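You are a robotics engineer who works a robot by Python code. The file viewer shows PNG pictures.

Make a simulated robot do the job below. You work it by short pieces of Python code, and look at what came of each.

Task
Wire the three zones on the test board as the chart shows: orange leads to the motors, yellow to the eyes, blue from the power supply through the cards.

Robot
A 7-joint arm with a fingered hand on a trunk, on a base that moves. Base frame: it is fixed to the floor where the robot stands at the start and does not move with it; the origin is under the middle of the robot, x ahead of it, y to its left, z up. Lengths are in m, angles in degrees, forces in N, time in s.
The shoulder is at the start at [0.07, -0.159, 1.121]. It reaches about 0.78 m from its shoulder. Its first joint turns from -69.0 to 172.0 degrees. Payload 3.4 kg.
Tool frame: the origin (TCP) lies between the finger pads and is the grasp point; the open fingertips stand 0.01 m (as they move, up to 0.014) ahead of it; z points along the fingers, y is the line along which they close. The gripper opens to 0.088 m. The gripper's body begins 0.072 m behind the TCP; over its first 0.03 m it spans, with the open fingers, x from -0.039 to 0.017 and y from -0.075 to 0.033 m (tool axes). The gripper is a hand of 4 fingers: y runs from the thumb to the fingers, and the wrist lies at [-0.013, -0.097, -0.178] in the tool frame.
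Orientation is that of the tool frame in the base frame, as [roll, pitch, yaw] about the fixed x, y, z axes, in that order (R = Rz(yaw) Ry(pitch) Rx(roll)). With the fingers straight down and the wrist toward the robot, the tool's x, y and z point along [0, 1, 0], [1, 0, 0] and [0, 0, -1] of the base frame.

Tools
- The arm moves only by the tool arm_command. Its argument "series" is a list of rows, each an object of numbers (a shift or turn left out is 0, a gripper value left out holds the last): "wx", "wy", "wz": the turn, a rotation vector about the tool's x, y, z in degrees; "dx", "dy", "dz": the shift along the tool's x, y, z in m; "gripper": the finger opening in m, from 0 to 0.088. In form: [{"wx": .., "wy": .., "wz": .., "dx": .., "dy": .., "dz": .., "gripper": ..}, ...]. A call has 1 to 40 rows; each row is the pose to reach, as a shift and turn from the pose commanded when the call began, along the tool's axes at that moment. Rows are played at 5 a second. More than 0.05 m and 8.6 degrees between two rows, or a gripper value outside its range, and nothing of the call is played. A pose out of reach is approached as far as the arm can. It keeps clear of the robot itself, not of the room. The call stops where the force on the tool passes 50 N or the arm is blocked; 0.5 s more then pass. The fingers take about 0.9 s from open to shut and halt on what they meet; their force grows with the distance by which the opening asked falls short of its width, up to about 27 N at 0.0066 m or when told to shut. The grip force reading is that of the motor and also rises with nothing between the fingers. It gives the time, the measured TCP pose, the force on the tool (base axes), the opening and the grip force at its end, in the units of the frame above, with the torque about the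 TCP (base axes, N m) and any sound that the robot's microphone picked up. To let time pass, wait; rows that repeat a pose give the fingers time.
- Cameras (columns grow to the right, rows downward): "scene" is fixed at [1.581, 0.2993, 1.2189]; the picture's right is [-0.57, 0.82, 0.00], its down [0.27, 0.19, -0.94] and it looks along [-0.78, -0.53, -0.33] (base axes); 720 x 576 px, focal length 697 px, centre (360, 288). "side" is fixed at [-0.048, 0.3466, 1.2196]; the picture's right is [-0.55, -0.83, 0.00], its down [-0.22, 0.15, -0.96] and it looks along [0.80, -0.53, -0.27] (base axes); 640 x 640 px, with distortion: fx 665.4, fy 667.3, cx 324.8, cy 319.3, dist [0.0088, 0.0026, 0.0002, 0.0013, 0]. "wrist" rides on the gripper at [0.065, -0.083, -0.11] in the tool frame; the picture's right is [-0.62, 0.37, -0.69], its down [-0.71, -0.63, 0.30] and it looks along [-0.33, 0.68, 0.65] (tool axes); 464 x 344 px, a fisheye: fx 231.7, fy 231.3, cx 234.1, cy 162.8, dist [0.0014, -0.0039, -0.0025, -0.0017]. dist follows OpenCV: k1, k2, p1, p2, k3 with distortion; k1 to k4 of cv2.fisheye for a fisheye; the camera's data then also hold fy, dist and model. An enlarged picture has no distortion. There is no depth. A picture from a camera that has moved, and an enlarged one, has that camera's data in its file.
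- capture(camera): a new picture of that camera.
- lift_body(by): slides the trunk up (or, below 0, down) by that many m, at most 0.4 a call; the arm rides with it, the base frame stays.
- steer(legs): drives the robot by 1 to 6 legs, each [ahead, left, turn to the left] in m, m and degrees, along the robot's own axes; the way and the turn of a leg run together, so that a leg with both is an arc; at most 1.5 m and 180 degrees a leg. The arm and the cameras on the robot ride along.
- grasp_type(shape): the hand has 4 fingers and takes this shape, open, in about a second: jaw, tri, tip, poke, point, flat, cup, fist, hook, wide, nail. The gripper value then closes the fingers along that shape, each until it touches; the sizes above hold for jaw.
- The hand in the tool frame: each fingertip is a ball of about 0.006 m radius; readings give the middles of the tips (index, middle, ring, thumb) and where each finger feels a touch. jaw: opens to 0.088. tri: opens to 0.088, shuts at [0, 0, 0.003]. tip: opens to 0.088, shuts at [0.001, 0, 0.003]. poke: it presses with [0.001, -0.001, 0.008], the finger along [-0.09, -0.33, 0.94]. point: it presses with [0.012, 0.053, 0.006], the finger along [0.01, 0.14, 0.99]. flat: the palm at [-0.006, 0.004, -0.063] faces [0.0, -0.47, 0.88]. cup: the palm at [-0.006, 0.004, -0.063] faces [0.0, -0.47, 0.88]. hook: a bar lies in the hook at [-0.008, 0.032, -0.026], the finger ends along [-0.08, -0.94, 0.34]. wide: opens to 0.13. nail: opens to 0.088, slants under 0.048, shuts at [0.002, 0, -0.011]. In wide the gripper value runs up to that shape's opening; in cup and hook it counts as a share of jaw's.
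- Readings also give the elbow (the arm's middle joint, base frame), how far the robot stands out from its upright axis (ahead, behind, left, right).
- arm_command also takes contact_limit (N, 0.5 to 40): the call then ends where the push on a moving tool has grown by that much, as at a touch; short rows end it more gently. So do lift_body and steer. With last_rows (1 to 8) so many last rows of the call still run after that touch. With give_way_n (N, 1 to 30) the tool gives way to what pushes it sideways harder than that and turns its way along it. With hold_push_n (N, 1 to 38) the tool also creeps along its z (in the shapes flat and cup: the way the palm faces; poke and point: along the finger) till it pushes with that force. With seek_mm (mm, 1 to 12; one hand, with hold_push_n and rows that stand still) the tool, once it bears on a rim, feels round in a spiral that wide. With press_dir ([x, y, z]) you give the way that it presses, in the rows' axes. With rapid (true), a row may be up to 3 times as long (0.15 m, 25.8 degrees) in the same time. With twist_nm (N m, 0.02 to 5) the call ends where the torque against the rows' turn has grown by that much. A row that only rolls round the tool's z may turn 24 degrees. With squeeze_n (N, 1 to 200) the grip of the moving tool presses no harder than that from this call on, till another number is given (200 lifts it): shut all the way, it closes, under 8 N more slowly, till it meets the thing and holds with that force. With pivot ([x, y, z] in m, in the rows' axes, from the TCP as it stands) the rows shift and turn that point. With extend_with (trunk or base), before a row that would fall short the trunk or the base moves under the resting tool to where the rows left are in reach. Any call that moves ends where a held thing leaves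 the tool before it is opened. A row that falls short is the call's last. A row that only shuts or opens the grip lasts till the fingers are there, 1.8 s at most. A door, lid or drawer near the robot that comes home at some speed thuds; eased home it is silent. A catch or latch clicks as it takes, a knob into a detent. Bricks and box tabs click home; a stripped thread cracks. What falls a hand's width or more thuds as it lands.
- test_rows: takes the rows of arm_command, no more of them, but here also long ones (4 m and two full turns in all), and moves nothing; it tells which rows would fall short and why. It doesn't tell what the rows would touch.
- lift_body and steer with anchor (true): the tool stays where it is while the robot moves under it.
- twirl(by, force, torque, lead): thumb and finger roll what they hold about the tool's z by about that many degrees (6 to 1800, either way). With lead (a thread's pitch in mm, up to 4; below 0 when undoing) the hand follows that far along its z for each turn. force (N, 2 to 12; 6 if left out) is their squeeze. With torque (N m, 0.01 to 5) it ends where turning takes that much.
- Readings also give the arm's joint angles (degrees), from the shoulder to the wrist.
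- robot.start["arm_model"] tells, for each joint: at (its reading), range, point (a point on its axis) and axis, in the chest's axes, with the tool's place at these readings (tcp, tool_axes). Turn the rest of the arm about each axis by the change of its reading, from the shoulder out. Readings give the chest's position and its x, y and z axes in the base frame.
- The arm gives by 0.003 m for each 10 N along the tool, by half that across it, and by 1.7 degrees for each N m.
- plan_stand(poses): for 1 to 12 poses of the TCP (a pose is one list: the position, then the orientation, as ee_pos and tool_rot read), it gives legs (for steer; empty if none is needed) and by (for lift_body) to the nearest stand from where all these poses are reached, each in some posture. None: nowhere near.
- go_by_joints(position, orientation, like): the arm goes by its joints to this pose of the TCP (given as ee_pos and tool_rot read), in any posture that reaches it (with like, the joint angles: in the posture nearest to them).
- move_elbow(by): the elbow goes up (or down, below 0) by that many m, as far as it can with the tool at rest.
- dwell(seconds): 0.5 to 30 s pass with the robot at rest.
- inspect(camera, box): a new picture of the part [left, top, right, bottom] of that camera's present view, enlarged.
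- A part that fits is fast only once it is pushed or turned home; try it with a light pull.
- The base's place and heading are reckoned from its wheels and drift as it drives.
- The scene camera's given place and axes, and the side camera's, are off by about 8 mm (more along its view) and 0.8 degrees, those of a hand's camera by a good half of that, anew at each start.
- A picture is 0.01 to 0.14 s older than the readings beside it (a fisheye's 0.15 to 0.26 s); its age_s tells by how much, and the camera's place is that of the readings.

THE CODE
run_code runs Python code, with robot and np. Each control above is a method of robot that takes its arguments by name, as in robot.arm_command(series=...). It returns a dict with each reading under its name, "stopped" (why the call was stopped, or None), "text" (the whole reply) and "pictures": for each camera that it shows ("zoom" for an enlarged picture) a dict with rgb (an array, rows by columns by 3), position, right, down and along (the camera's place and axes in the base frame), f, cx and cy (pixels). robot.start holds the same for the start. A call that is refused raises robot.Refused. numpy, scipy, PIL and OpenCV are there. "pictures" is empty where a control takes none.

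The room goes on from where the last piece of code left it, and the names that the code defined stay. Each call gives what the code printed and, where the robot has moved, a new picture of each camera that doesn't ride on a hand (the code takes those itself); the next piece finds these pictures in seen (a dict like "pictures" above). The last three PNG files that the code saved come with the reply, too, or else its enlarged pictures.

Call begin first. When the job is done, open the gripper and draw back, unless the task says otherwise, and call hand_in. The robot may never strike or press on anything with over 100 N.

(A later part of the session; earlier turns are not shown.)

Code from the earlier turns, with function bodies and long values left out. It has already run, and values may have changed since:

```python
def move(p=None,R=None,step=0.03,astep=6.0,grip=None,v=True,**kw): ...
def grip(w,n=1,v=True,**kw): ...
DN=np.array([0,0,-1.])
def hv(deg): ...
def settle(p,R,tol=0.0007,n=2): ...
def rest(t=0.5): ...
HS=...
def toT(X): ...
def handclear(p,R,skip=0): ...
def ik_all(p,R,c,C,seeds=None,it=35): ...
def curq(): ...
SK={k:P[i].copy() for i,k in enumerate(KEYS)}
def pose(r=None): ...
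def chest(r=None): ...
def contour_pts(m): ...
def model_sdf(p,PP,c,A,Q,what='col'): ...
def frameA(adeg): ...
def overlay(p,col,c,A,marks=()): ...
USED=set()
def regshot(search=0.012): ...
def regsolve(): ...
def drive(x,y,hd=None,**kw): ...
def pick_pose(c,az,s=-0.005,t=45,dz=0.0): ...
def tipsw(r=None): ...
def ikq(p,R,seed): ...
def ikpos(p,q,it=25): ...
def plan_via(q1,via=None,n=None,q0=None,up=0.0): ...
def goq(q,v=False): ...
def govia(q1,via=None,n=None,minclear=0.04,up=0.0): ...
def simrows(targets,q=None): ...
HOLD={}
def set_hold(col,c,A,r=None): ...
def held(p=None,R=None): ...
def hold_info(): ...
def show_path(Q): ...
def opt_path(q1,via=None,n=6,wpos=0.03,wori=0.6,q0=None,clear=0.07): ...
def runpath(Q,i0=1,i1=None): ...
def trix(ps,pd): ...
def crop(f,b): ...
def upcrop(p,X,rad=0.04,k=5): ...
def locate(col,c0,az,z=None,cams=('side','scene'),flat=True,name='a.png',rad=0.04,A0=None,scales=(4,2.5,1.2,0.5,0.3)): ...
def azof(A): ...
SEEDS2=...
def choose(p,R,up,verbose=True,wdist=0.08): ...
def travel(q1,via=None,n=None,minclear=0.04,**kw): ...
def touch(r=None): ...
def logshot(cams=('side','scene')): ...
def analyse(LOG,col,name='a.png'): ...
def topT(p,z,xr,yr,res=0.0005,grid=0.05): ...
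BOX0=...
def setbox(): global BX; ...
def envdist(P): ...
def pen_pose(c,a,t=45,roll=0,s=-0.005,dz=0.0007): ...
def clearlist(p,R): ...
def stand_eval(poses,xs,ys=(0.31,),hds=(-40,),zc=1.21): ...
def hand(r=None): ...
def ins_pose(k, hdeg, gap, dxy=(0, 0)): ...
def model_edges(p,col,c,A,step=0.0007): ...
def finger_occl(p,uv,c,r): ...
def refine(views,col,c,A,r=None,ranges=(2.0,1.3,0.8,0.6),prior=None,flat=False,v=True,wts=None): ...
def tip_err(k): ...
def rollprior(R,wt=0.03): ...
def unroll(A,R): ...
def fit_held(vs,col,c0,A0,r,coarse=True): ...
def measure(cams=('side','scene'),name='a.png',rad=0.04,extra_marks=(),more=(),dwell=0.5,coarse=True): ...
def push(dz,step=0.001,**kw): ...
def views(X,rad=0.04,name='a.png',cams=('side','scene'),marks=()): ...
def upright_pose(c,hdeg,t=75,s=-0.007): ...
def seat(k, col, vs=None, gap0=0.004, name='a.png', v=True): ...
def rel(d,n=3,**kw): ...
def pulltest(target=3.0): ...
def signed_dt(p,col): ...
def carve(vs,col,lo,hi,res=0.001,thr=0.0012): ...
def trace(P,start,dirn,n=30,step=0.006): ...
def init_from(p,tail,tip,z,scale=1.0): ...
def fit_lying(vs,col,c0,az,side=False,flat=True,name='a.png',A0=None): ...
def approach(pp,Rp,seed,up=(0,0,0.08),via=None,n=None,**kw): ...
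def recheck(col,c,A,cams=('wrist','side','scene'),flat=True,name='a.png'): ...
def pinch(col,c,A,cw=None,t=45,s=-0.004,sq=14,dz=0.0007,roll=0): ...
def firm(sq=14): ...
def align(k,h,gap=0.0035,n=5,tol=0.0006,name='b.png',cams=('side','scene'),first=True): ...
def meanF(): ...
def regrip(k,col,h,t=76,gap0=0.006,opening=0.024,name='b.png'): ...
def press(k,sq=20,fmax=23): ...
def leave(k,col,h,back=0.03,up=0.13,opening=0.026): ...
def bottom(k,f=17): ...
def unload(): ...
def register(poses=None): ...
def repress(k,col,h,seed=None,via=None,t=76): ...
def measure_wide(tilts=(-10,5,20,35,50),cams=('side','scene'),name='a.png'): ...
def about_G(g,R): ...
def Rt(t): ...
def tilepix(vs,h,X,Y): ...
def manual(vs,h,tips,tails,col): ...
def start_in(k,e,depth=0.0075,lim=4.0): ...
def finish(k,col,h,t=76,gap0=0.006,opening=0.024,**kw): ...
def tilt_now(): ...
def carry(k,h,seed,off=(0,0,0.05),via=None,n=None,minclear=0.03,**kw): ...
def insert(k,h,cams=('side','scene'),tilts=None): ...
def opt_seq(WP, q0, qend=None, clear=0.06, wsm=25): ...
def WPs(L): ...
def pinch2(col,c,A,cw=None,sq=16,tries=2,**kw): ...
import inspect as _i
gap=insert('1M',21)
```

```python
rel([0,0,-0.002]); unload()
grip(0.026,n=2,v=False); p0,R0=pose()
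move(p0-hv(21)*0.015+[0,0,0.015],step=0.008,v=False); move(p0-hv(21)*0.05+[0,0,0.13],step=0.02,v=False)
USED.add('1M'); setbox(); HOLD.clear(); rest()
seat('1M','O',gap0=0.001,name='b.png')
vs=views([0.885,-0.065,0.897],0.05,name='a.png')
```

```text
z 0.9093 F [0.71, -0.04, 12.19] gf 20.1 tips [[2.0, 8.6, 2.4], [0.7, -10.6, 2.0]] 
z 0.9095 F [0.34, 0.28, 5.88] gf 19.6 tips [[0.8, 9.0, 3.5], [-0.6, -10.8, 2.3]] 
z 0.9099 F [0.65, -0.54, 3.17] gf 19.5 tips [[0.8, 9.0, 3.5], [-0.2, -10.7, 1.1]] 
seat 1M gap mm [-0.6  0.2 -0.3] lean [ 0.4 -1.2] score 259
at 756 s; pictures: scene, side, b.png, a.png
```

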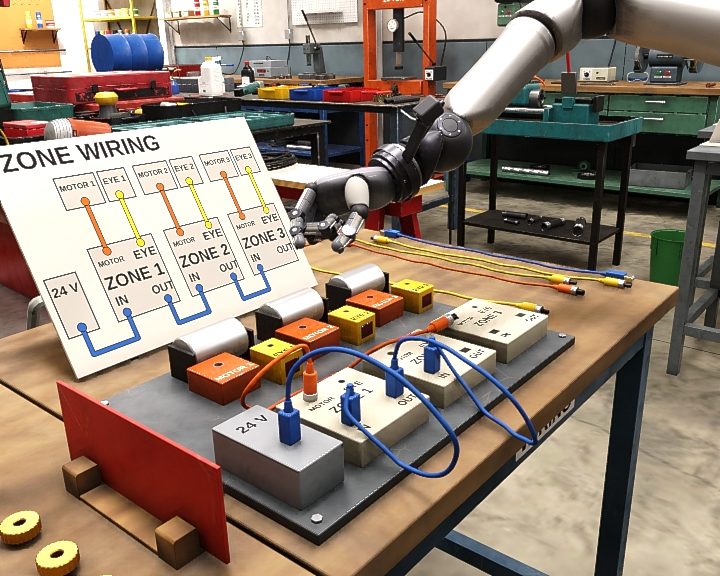

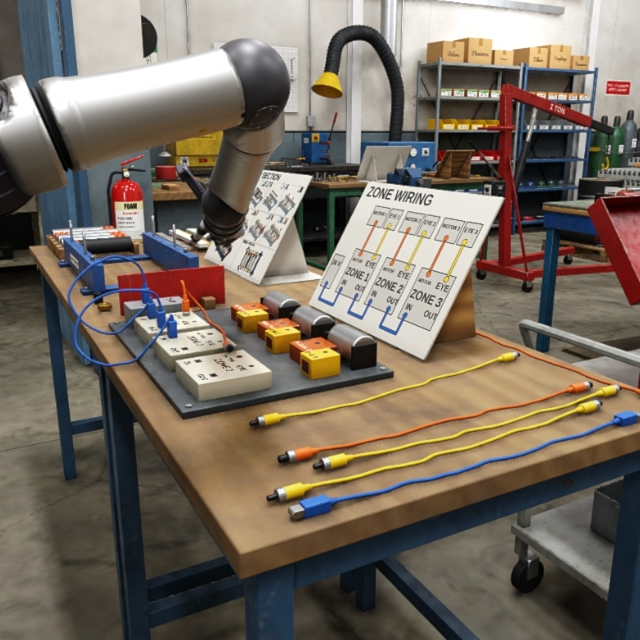

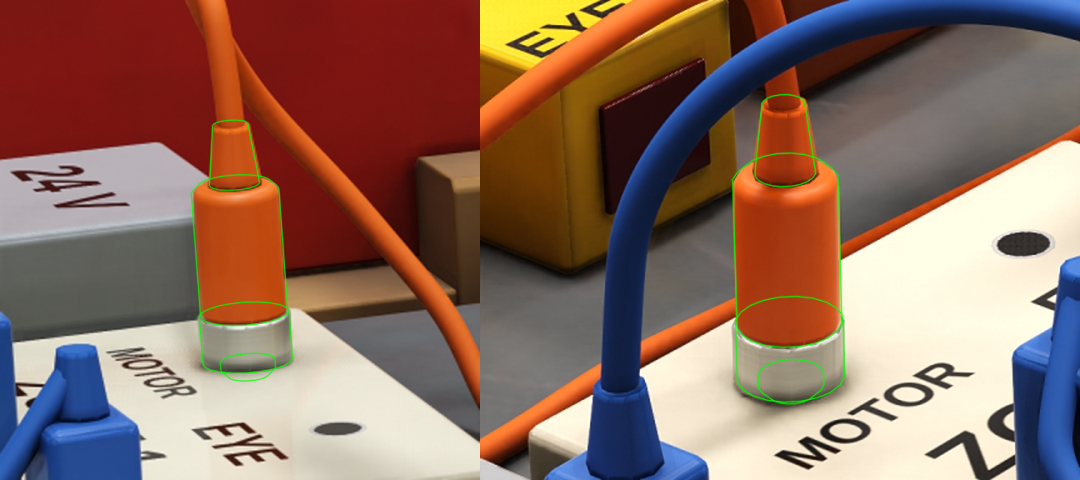

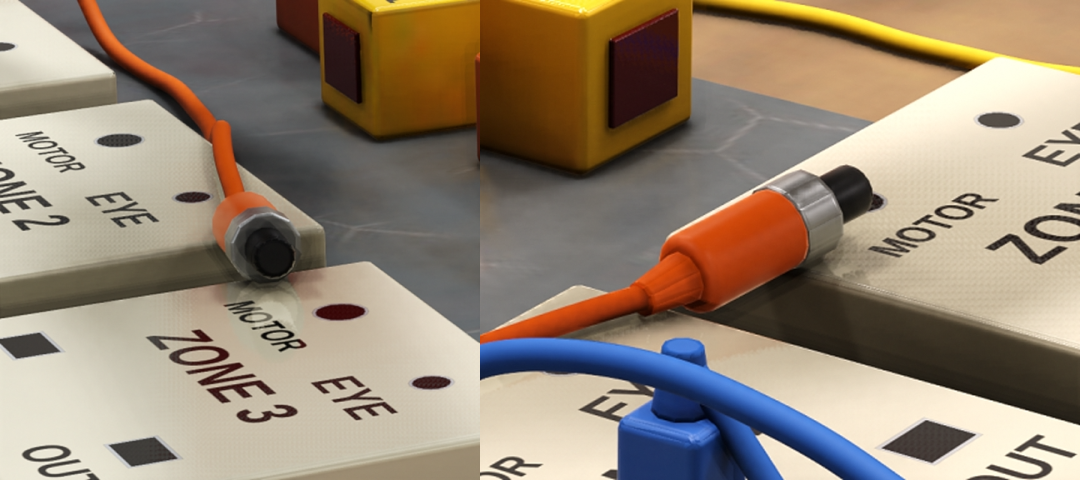

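```python
c0,A0=manual(vs,480,[(272,258),(862,186)],[(228,190),(648,298)],'O')
c,A=fit_lying(vs,'O',c0,azof(A0),flat=False,A0=A0)
pp,Rp=pen_pose(c,A[:,0],45,s=-0.003,dz=0); print(pp,handclear(pp,Rp,0),handclear(pp,Rp,2))
print(choose(pp,Rp,np.array([0,0,0.08])))
```

```text
manual c [ 0.8886 -0.0682  0.8982] a [-0.9686  0.2419  0.0578] az 166.0 len 0.0532 miss [0.0001 0.0019]
refine c [ 0.8876 -0.0694  0.8964] a [-0.951   0.2804  0.1302] az 163.6 baz -106.4 ['128/146', '156/168']
[ 0.8922 -0.0713  0.8975] (np.float64(-0.016358276984644128), 16) (np.float64(-0.016358276984644128), 16)
  cand 17 25 25 [103.   2.   7.  67. -60. -84.  84.]
  cand 8 16 15 [103.  -7.  -6.  67. -46. -77.  79.]
  cand 7 22 18 [100.  11.  21.  67. 105.  92. -92.]
[116.3001   3.0053   7.3061  75.8806 -59.6771 -86.7118  80.9233]
at 756 s; pictures: a.png
```

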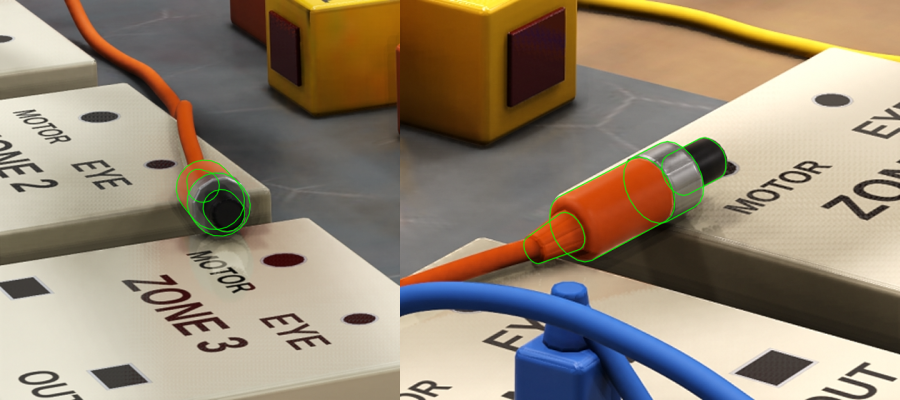

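```python
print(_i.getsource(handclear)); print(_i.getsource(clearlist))
try: print(HP)
except Exception as e: print(e)
for t in (25,30,35,40,45):
    for roll in (-20,-10,0,10,20):
        pp,Rp=pen_pose(c,A[:,0],t,roll=roll,s=-0.003,dz=0); d,i=handclear(pp,Rp,2); print('t',t,'roll',roll,'%.3f'%d,i,end=' | ')
    print()
```

```text
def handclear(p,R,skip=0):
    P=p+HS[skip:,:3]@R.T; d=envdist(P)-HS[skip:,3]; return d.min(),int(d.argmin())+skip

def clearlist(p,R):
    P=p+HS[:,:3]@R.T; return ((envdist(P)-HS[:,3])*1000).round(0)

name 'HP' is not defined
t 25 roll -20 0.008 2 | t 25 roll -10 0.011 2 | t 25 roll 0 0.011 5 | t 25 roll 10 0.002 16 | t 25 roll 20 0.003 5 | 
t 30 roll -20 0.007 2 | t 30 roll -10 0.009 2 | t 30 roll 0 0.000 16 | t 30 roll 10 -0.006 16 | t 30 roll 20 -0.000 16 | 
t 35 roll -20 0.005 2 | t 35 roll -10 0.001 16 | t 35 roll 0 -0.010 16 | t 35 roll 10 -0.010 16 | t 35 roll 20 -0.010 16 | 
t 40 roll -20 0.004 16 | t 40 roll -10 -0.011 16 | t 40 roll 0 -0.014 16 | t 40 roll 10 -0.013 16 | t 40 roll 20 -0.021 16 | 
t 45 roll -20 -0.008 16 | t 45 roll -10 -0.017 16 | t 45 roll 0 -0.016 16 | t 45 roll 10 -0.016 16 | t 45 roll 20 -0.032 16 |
at 756 s; pictures: none, as the robot has not moved
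```

```python
print(HS.round(3))
for t,roll in ((33,-15),(35,-18),(38,-20)):
    pp,Rp=pen_pose(c,A[:,0],t,roll=roll,s=-0.003,dz=0); print(t,roll,clearlist(pp,Rp))
    HOLD.update(col='O',c=Rp.T@(c-pp),A=Rp.T@A)
    for h in (-30,-15,0,15):
        pi_,Ri=ins_pose('M1',h,-0.0105); print('    h',h,handclear(pi_,Ri,2))
HOLD.clear()
```

```text
[[ 0.     0.015  0.003  0.006]
 [ 0.    -0.015  0.003  0.006]
 [ 0.003  0.025 -0.018  0.009]
 [ 0.005  0.032 -0.04   0.01 ]
 [ 0.005  0.025 -0.075  0.012]
 [ 0.    -0.022 -0.015  0.009]
 [ 0.003 -0.03  -0.035  0.012]
 [ 0.005 -0.025 -0.06   0.018]
 [-0.012  0.025 -0.034  0.009]
 [-0.028  0.025 -0.038  0.009]
 [-0.01   0.005 -0.032  0.008]
 [-0.024  0.003 -0.037  0.008]
 [-0.028  0.025 -0.07   0.012]
 [-0.012  0.    -0.09   0.03 ]
 [-0.012 -0.05  -0.118  0.04 ]
 [-0.013 -0.097 -0.178  0.05 ]
 [ 0.072 -0.092 -0.12   0.022]
 [ 0.04  -0.07  -0.12   0.012]]
33 -15 [-2.  8.  7. 24. 46. 15. 26. 36. 28. 40. 28. 42. 61. 51. 48. 80. 13. 42.]
    h -30 (np.float64(0.0024322914741359506), 9)
    h -15 (np.float64(-0.0017539459338840793), 9)
    h 0 (np.float64(-0.014883220011901002), 9)
    h 15 (np.float64(-0.014883220011901002), 9)
35 -18 [-2.  9.  6. 23. 41. 15. 27. 35. 26. 39. 26. 40. 57. 49. 49. 81. 12. 44.]
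    h -30 (np.float64(0.002940505691611358), 2)
    h -15 (np.float64(-0.0017503879970179794), 9)
    h 0 (np.float64(-0.013164736595412055), 9)
    h 15 (np.float64(-0.013164736595412055), 9)
38 -20 [-2.  9.  4. 21. 37. 15. 26. 33. 25. 38. 25. 39. 53. 46. 48. 79.  8. 42.]
    h -30 (np.float64(0.0034006762211025218), 2)
    h -15 (np.float64(-0.001765313973391849), 9)
    h 0 (np.float64(-0.01058833637783684), 9)
    h 15 (np.float64(-0.01058833637783684), 9)
at 756 s; pictures: none, as the robot has not moved
```

```python
print(np.array(BOX0).round(3)); print({k:toT(v).round(3) for k,v in SK.items() if k in('M1','E1','1M','1E','M2')})
for t in (33,45):
    pp,Rp=pen_pose(c,A[:,0],t,roll=-15,s=-0.003,dz=0)
    HOLD.update(col='O',c=Rp.T@(c-pp),A=Rp.T@A)
    for k in ('M1','E1','1E'):
        print(t,k,[(h,int(handclear(*ins_pose(k,h,-0.0105),2)[0]*1000),handclear(*ins_pose(k,h,-0.0105),2)[1]) for h in range(-150,61,15)])
HOLD.clear()
vs=views(SK['M1']+[0,0,0.01],0.08,name='a.png',marks=[SK['M1'],SK['E1']])
```

```text
[[-0.535  1.6   -0.54   0.165  0.851]
 [-0.231  0.254 -0.22   0.12   0.861]
 [ 0.187  0.243 -0.018  0.092  0.903]
 [ 0.308  0.32  -0.142  0.084  0.941]
 [ 0.28   0.35  -0.12   0.06   0.885]
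 [ 0.36   1.6   -0.5    0.17   0.93 ]
 [-0.214 -0.102 -0.019  0.092  0.891]
 [-0.159 -0.102 -0.158 -0.097  0.891]
 [-0.212 -0.174 -0.134 -0.082  0.897]
 [-0.205 -0.095 -0.21  -0.16   0.913]
 [-0.079  0.033 -0.019  0.092  0.891]
 [-0.024  0.033 -0.158 -0.097  0.891]
 [-0.077 -0.039 -0.134 -0.082  0.897]
 [-0.07   0.04  -0.21  -0.16   0.913]
 [ 0.056  0.168 -0.019  0.092  0.891]
 [ 0.111  0.168 -0.158 -0.097  0.891]
 [ 0.058  0.096 -0.134 -0.082  0.897]
 [ 0.065  0.175 -0.21  -0.16   0.913]]
{'1M': array([ 0.135, -0.   ,  0.891]), '1E': array([0.087, 0.   , 0.891]), 'M1': array([ 0.139, -0.137,  0.891]), 'E1': array([ 0.077, -0.118,  0.897]), 'M2': array([ 0.004, -0.137,  0.891])}
33 M1 [(-150, 5, 15), (-135, 4, 15), (-120, 6, 15), (-105, 12, 9), (-90, 3, 15), (-75, -6, 14), (-60, -5, 14), (-45, 1, 9), (-30, 2, 9), (-15, -1, 9), (0, -14, 9), (15, -14, 9), (30, -14, 9), (45, -14, 9), (60, -14, 9)]
33 E1 [(-150, 13, 9), (-135, 13, 11), (-120, 12, 13), (-105, 0, 14), (-90, -1, 14), (-75, 12, 11), (-60, 13, 11), (-45, 13, 9), (-30, 13, 9), (-15, 13, 9), (0, 4, 9), (15, -7, 9), (30, 1, 9), (45, -8, 9), (60, -8, 9)]
33 1E [(-150, -13, 6), (-135, -16, 14), (-120, -8, 9), (-105, -8, 9), (-90, -8, 13), (-75, -8, 13), (-60, -4, 12), (-45, -13, 13), (-30, -5, 13), (-15, -6, 14), (0, 3, 14), (15, 14, 11), (30, 14, 11), (45, 17, 12), (60, 16, 12)]
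45 M1 [(-150, 6, 5), (-135, 11, 5), (-120, 17, 5), (-105, 20, 9), (-90, 15, 9), (-75, 11, 9), (-60, 11, 9), (-45, 8, 2), (-30, 4, 2), (-15, 0, 9), (0, -4, 9), (15, -4, 9), (30, -4, 9), (45, -4, 9), (60, -4, 9)]
45 E1 [(-150, 21, 9), (-135, 21, 5), (-120, 21, 11), (-105, 21, 5), (-90, 20, 14), (-75, 21, 5), (-60, 21, 5), (-45, 21, 5), (-30, 21, 5), (-15, 18, 2), (0, 7, 9), (15, 1, 9), (30, 6, 9), (45, 1, 9), (60, 1, 9)]
45 1E [(-150, -5, 6), (-135, -7, 6), (-120, -24, 9), (-105, -7, 9), (-90, 1, 11), (-75, 3, 13), (-60, 2, 12), (-45, 4, 6), (-30, 5, 6), (-15, 8, 6), (0, 15, 14), (15, 21, 5), (30, 21, 5), (45, 21, 5), (60, 17, 2)]
at 756 s; pictures: a.png
```

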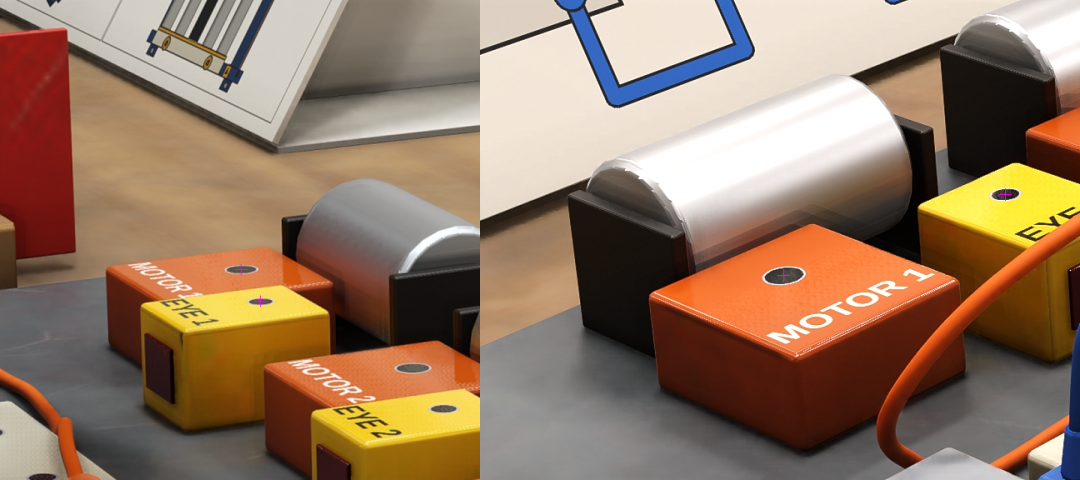

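```python
pp,Rp=pen_pose(c,A[:,0],34,roll=-14,s=-0.003,dz=0)
HOLD.update(col='O',c=Rp.T@(c-pp),A=Rp.T@A); pi_,Ri=ins_pose('M1',-40,0); HOLD.clear()
cc,C=chest()
def fams(p,R,n=5):
    cc,C=chest(); s=ik_all(np.array(p),R,cc,C,[curq()]+SEEDS2); s.sort(key=lambda x:-x[0]); out=[]
    for m,q in s:
        if not any(np.abs(q-o[1]).max()<25 for o in out): out.append((m,q))
    for m,q in out[:n]: print('   ',int(m),q.round(0).astype(int).tolist())
    return [q for m,q in out[:n]]
print('pick'); F1=fams(pp,Rp); print('ins'); F2=fams(pi_,Ri); print(curq())
```

```text
pick
    37 [110, 15, 14, 74, -61, -76, 81]
    36 [109, 18, 19, 74, 114, 79, -97]
    20 [111, -2, -8, 74, -34, -63, 70]
ins
    49 [78, 26, 70, 53, 24, 61, -5]
    39 [92, 16, 33, 53, 48, 52, 10]
[122.4  55.9  30.7  98.1 -28.   12.   26. ]
at 756 s; pictures: none, as the robot has not moved
```

```python
grip(0.024,n=1,v=False)
approach(pp,Rp,F1[1],up=(0,0,0.07),via=[(0.98,-0.10,1.07)],n=6)
move(pp+[0,0,0.025],Rp,step=0.012,v=False)
c,A,cw=recheck('O',c,A,flat=False)
```

```text
target [107.  23.  27.  74. 106.  83. -95.] margin 25
path cost 9.8 clear 0.065 self 0.179
t=764.3 pos [0.8918, -0.0656, 0.9718] rot [-161.5, 40.6, -5.9] F [-0.2, 0.2, 0.2] T [0.0, -0.02, -0.01] w 0.0244 gf 0.0 stop None
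  q [116.5, 26.0, 28.3, 79.4, 106.9, 90.3, -97.5]
refine c [ 0.8874 -0.0694  0.8964] a [-0.9509  0.2806  0.1305] az 163.6 baz -106.4 ['52/97', '125/147', '159/168']
moved mm [-0.2  0.   0. ] wrist offset [-2.  -0.7  0.3]
at 766 s; pictures: scene, side, a.png
```

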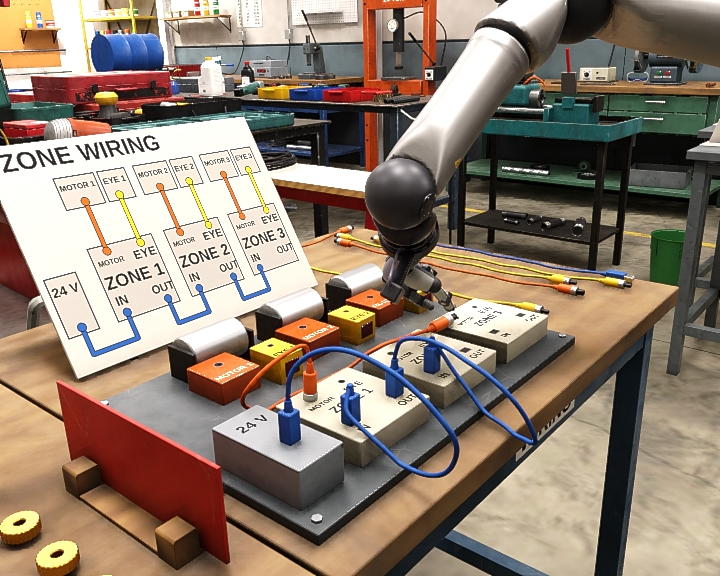

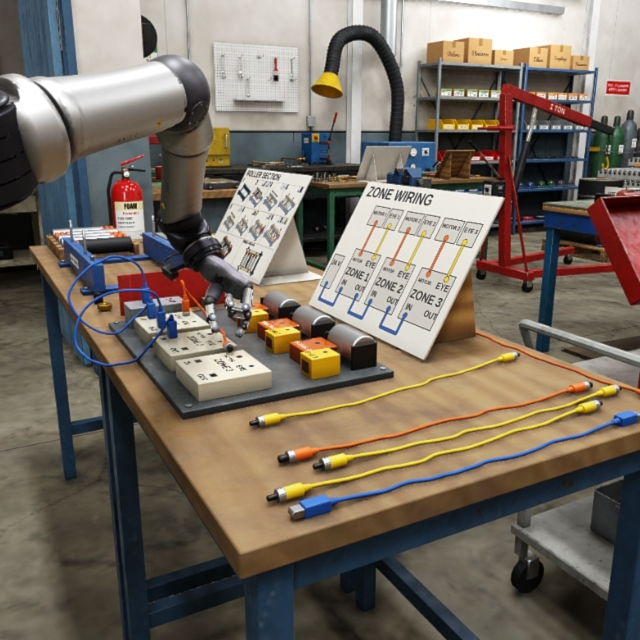

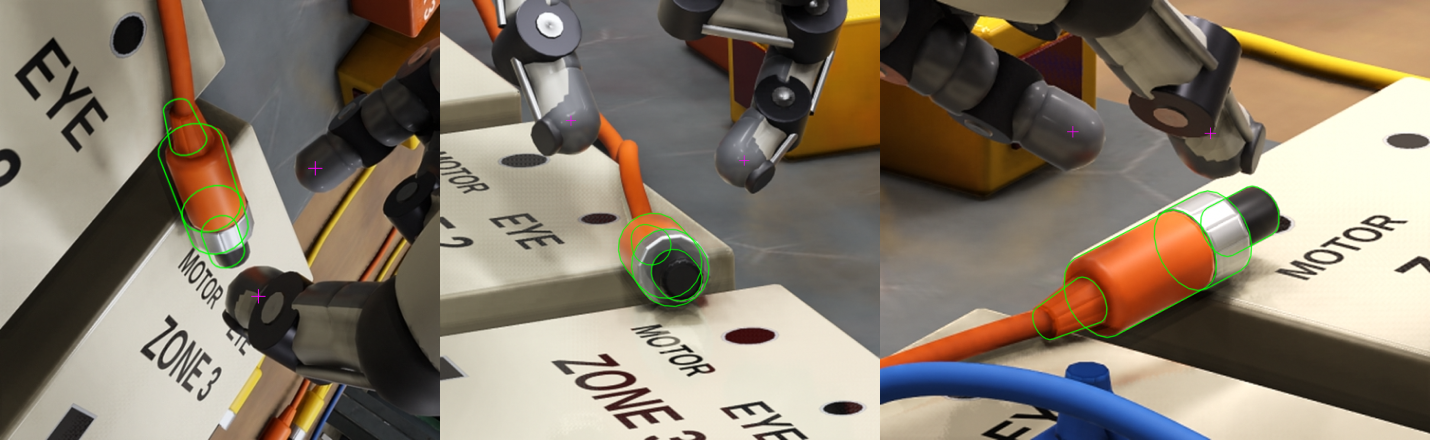

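```python
cw2=c+(cw-c)*0.6
pp,Rp=pinch2('O',c,A,cw2,t=35,s=-0.003,sq=20,dz=0,roll=-14)
move(pose()[0]+[0.005,-0.005,0.04],step=0.008,v=False)
measure(cams=('side','scene'))
```

```text
at pinch: err mm [-0.3 -0.1  3.2] F [0.1, -0.3, 0.9] stopped ['touch: [[-0.0001, 0.0193, 0.0098], -, -, -]']
   w 0.0095 gf 20.1 idx [2.4 7.2 3.2] thb [  0.5 -11.8   1.5] ['touch: [[0.0015, 0.0055, 0.0028], -, -, [0.0013, -0.0066, 0.003]]']
in hand c [0.3 1.4 6.7] tilt 35.3 skew -0.1 b [-0.151  0.966 -0.211]
refine c [ 0.8881 -0.0719  0.9092] a [-0.8151  0.3741  0.4423] az 155.3 baz -113.0 ['32/33', '29/31']
in hand c [1.4 2.9 6. ] tilt 18.7 skew -11.9 b [-0.267  0.949 -0.167]
   w 0.0000 gf 20.0 idx [  3.9 -10.3  -3.2] thb [-4.6  5.9 -1.9] []
at 773 s; pictures: scene, side, a.png
```

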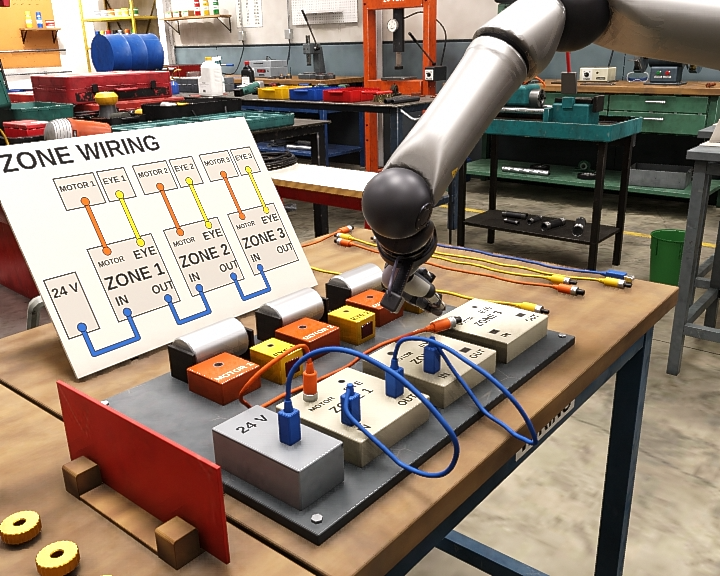

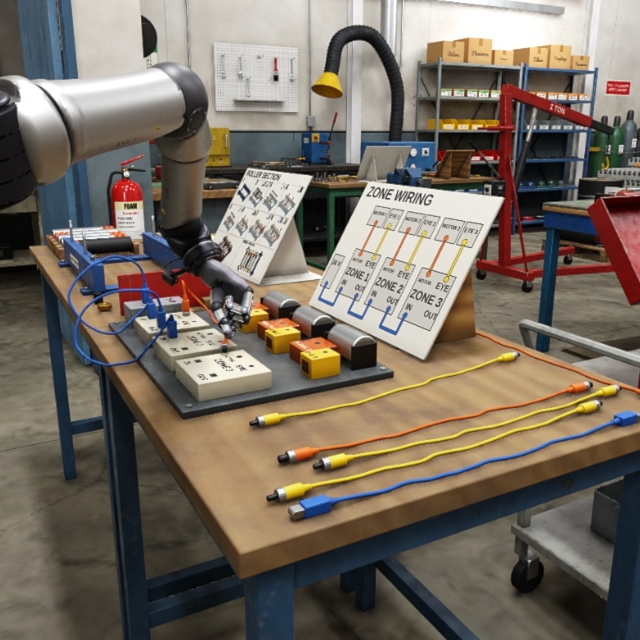

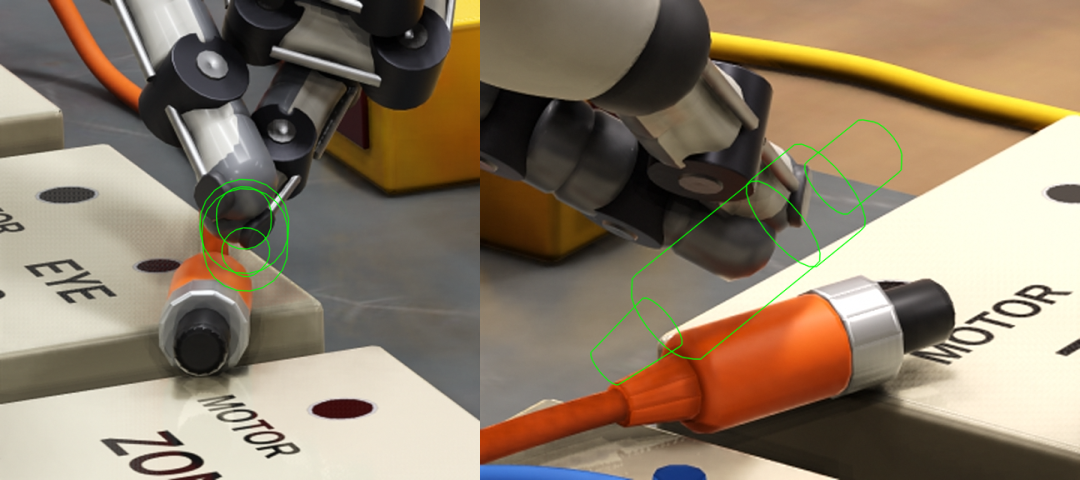

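```python
HOLD.clear(); grip(0.024,n=2,v=False); move(pose()[0]+[0,0,0.02],v=False); rest()
vs=views([0.888,-0.064,0.897],0.04,name=None)
c,A=fit_lying(vs,'O',np.array([0.888,-0.063,0.897]),155,flat=False)
for t in (22,26,30,34,38):
    pp,Rp=pen_pose(c,A[:,0],t,roll=0,s=-0.003,dz=0); print(t,clearlist(pp,Rp))
```

```text
refine c [ 0.89   -0.0655  0.8967] a [-0.8868  0.4564  0.0731] az 152.8 baz -117.2 ['127/143', '158/179']
22 [ 1.  3. 17. 34. 62. 12. 26. 42. 35. 45. 34. 44. 71. 64. 47. 81. 23. 47.]
26 [ 1.  3. 16. 32. 60. 12. 25. 39. 35. 46. 33. 45. 71. 62. 42. 76. 15. 42.]
30 [ 1.  3. 14. 31. 57. 11. 23. 37. 35. 46. 32. 45. 70. 59. 37. 71.  6. 37.]
34 [ 1.  3. 13. 29. 54. 11. 21. 34. 34. 46. 31. 44. 68. 56. 32. 65. -1. 34.]
38 [ 1.  3. 12. 28. 51. 10. 20. 31. 33. 46. 30. 43. 67. 52. 28. 58. -6. 31.]
at 775 s; pictures: scene, side, a.png
```

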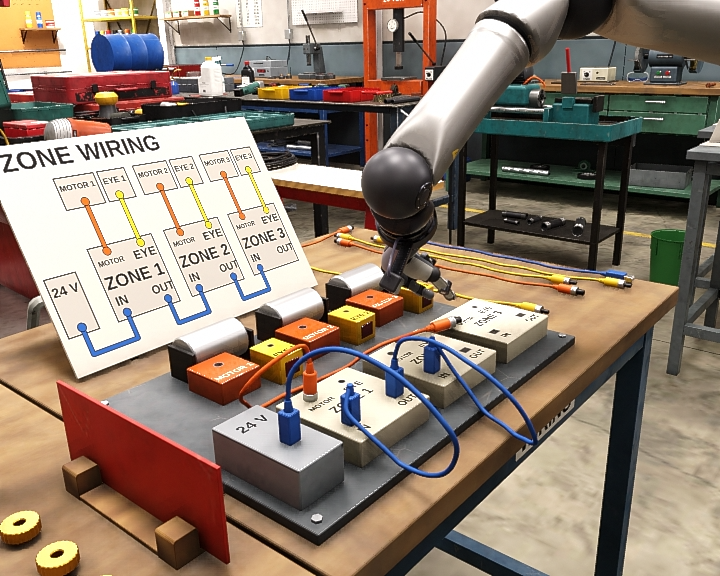

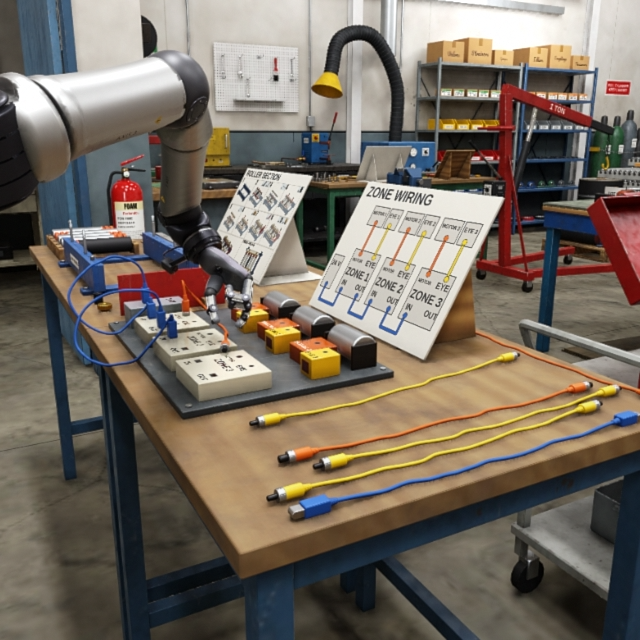

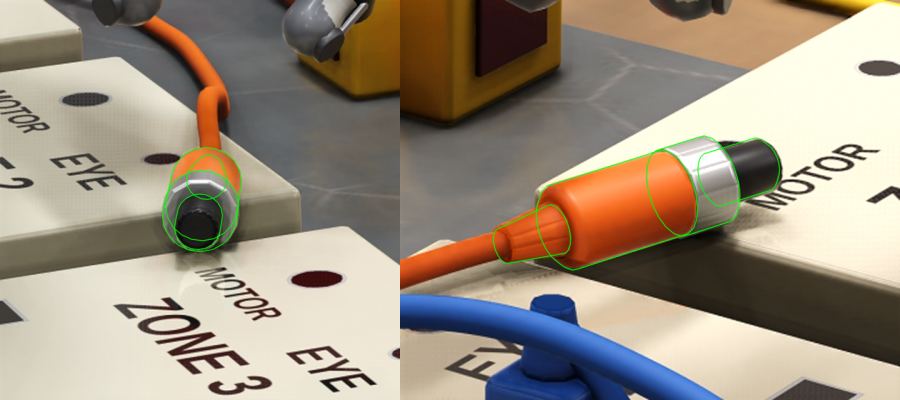

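```python
pp,Rp=pen_pose(c,A[:,0],32,roll=-2,s=-0.003,dz=0)
move(pp+[0,0,0.025],Rp,step=0.012,v=False); print(curq())
c,A,cw=recheck('O',c,A,flat=False,name='b.png')
cw2=c+(cw-c)*0.6
pp,Rp=pinch2('O',c,A,cw2,t=32,s=-0.003,sq=20,dz=-0.0003,roll=-2)
measure(cams=('side','scene'))
```

```text
[110.   21.7  26.6  77.4 105.3  88.4 -77.5]
refine c [ 0.89   -0.0654  0.8967] a [-0.8872  0.4554  0.0735] az 152.8 baz -117.2 ['53/112', '117/142', '145/175']
moved mm [-0.   0.1 -0. ] wrist offset [ 0.6  0.9 -0.1]
at pinch: err mm [-1.3 -0.4  1. ] F [0.4, -0.5, 0.7] None ['touch: [[0.0002, 0.0189, 0.0101], -, -, -]']
   w 0.0074 gf 19.8 idx [ 1.3 11.5  2.9] thb [-1.1 -9.1  2.8] ['touch: [[0.001, 0.0086, 0.003], -, -, [0.0003, -0.0052, 0.002]]']
in hand c [-1.2 -1.4  3.8] tilt 31.8 skew 0.0 b [-0.017  0.999 -0.028]
refine c [ 0.8896 -0.0678  0.8969] a [-0.8952  0.4337  0.1025] az 154.2 baz -115.8 ['73/75', '107/112']
in hand c [-1.2  1.7  3.1] tilt 30.1 skew 1.3 b [ 0.001  0.999 -0.043]
   w 0.0075 gf 19.6 idx [ 1.3 11.5  2.9] thb [-1.1 -9.1  2.8] ['touch: [[0.0012, 0.0091, 0.0038], -, -, [0.0, -0.0055, 0.0024]]']
at 782 s; pictures: scene, side, b.png, a.png
```

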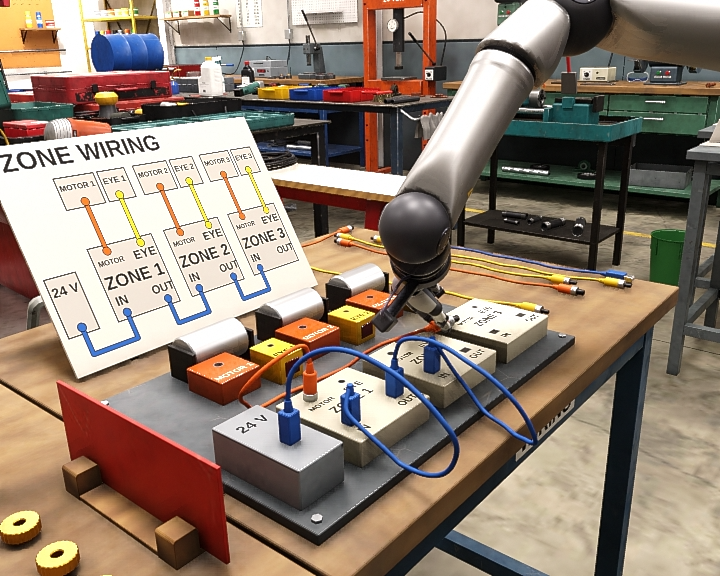

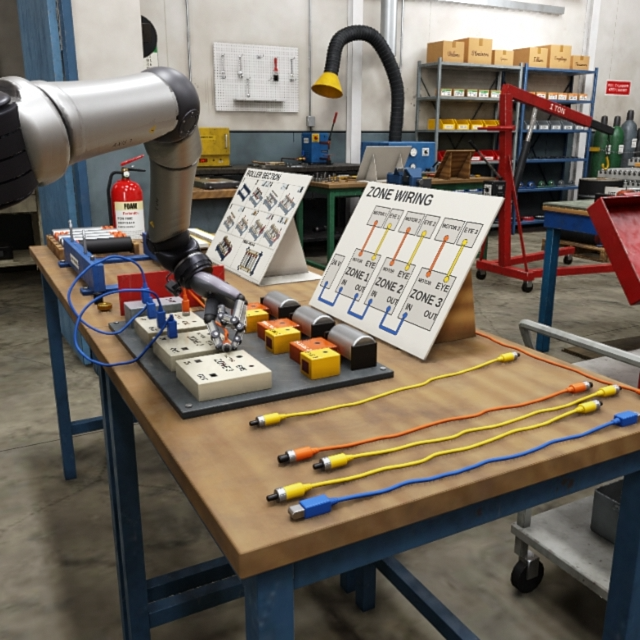

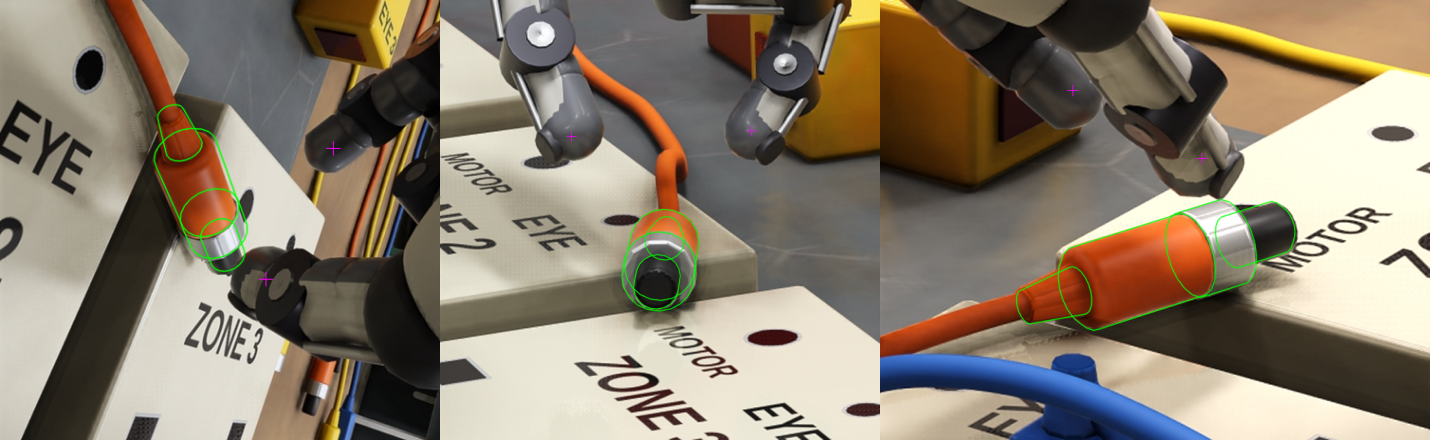

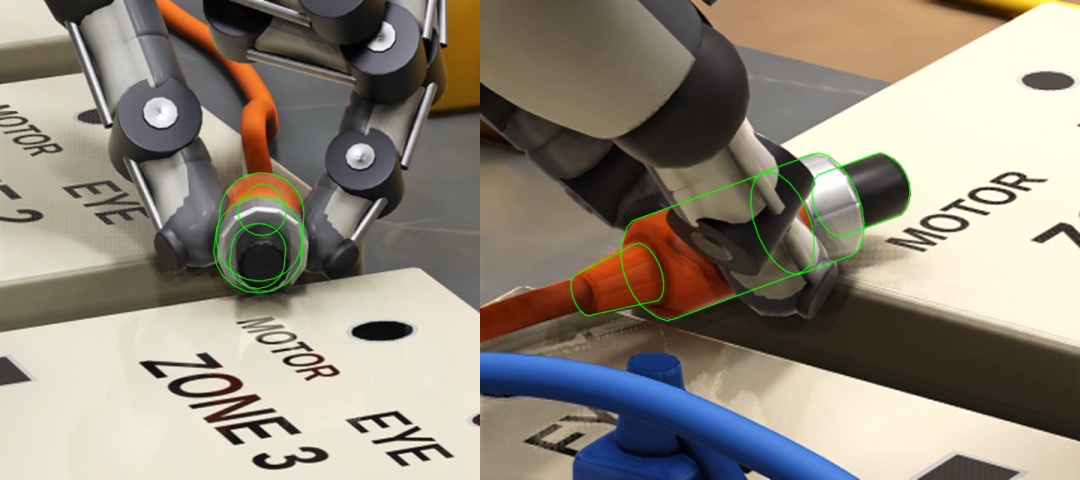

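```python
move(pose()[0]+[0.003,-0.003,0.04],step=0.008,v=False); hand()
measure(cams=('side','scene'))
for g in (-0.006,-0.0105):
    print(g,[(h,int(handclear(*ins_pose('M1',h,g),2)[0]*1000),handclear(*ins_pose('M1',h,g),2)[1]) for h in range(-60,-10,5)])
print(clearlist(*ins_pose('M1',-35,-0.0105)))
```

```text
w 0.0080 gf 19.5 idx [ 0.4 10.7  2.3] thb [ 0.4 -8.9  2.1] ['touch: [[0.0001, 0.0087, 0.0026], -, -, [0.0006, -0.0053, 0.0017]]']
refine c [ 0.8926 -0.0715  0.9367] a [-0.8571  0.4976  0.1336] az 149.9 baz -120.1 ['55/61', '98/108']
in hand c [-1.1  1.6  2.9] tilt 28.4 skew -3.0 b [-0.062  0.998 -0.003]
   w 0.0080 gf 19.8 idx [ 0.4 10.7  2.3] thb [ 0.8 -8.2  2.1] ['touch: [[-0.0005, 0.0092, 0.003], -, -, [0.0011, -0.006, 0.0015]]']
-0.006 [(-60, -15, 14), (-55, -10, 14), (-50, -2, 14), (-45, -2, 15), (-40, 0, 15), (-35, 1, 9), (-30, 1, 9), (-25, 3, 9), (-20, 3, 8), (-15, 0, 9)]
-0.0105 [(-60, -19, 14), (-55, -13, 14), (-50, -5, 15), (-45, -6, 15), (-40, -5, 15), (-35, -2, 9), (-30, -2, 9), (-25, 0, 11), (-20, 0, 11), (-15, -1, 8)]
[ 6.  9.  5. 16. 41. 14. 23. 27.  9. -3. 13.  0.  9. 13. 22.  1. 69. 59.]
at 784 s; pictures: scene, side, a.png
```

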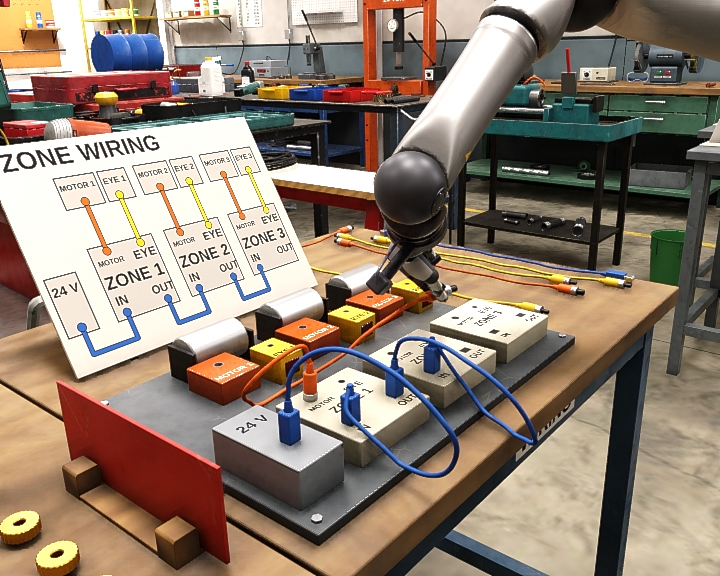

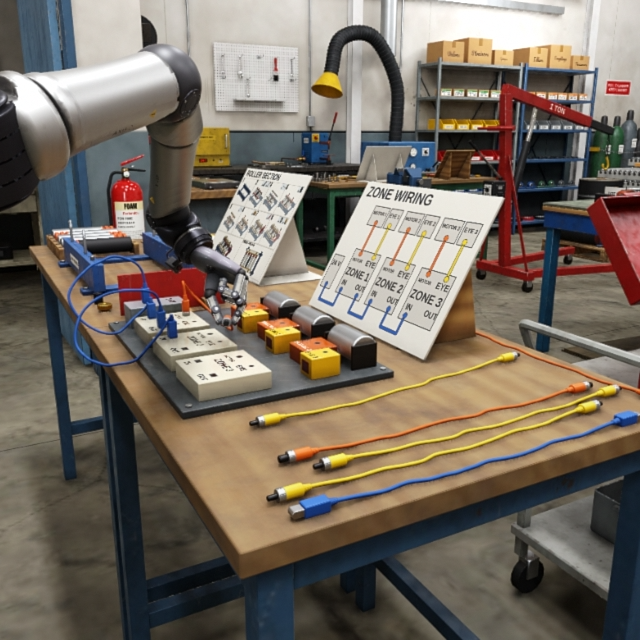

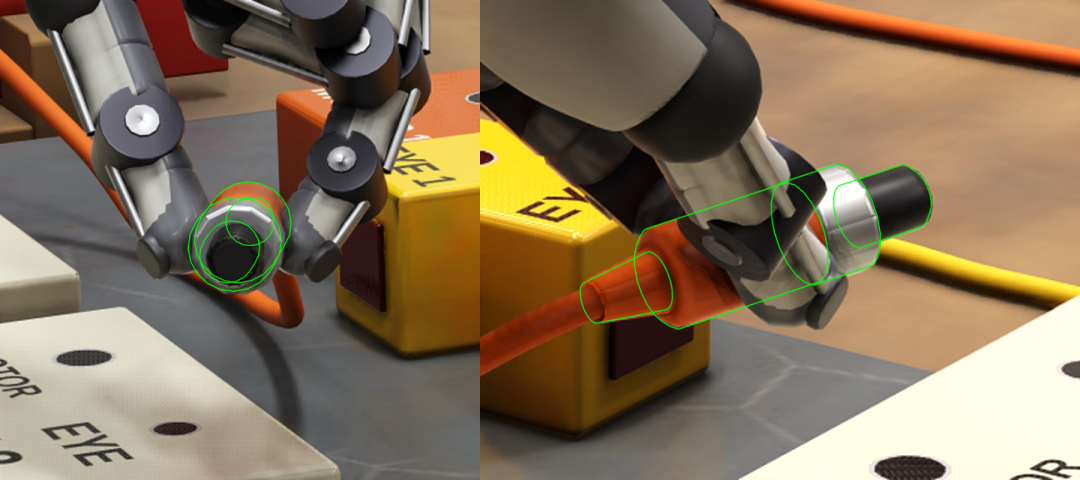

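```python
def lay_pose(xy,az,ztop=0.8907,dz=0.0005):
    col=HOLD['col']; r_=0.0078 if col!='B' else 0.007
    a=HOLD['A'][:,0]; b=np.array([0,1.,0]); b=b-a*(a@b); b/=np.linalg.norm(b)
    if col=='B':
        j=1 if abs(HOLD['A'][1,1])>abs(HOLD['A'][1,2]) else 2; b=HOLD['A'][:,j]*np.sign(HOLD['A'][1,j])
    aw=hv(az); bw=np.cross(aw,DN); R=np.array([aw,bw,np.cross(aw,bw)]).T@np.array([a,b,np.cross(a,b)])
    return np.array([xy[0],xy[1],ztop+r_+dz])-R@HOLD['c'],R
pl,Rl=lay_pose((0.84,-0.045),135)
print(simrows([(pl+[0,0,0.03],Rl),(pl,Rl)]),clearlist(pl,Rl))
cN=np.array([0.84,-0.045,0.898]); print(clearlist(*pen_pose(cN,hv(135),48,s=-0.005,dz=0)))
move(pl+[0,0,0.02],Rl,step=0.012,v=False); settle(pl+[0,0,0.008],Rl)
r=move(pl-[0,0,0.001],Rl,step=0.002,contact_limit=2); 
grip(0.012,n=2,v=False); grip(0.022,n=2,v=False); rest(0.7)
c0,A0=held(); HOLD.clear()
c,A,cw=recheck('O',c0,A0,flat=False)
```

```text
(array([114.1753,  30.1596,  22.8957,  91.8623, 105.3637,  82.8958, -55.9982]), np.float64(26.653096338891274), np.float64(0.014526751820073689)) [ 2.  2. 16. 33. 62. 15. 28. 43. 37. 48. 35. 46. 73. 65. 72. 84. 27. 57.]
[ 1.  1. 10. 23. 47. 10. 18. 28. 32. 46. 30. 44. 65. 48. 48. 54. 14. 48.]
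t=788.6 pos [0.8432, -0.0406, 0.9004] rot [179.9, 28.3, -41.8] F [-0.7, 0.1, -0.3] T [0.02, 0.03, 0.01] w 0.008 gf 19.6 stop None
   > touch: [[0.0005, 0.008, 0.0036], -, -, [0.0003, -0.0056, 0.0026]]
   > joints allow a turn about the tool's z of: [90.0, -100.0]
refine c [ 0.8388 -0.0445  0.8979] a [-0.7576  0.6527 -0.0032] az 139.3 baz -130.8 ['82/99', '122/140', '57/98']
moved mm [-0.8  0.2 -0.6] wrist offset [-0.3  0.2  0.1]
at 793 s; pictures: scene, side, a.png
```

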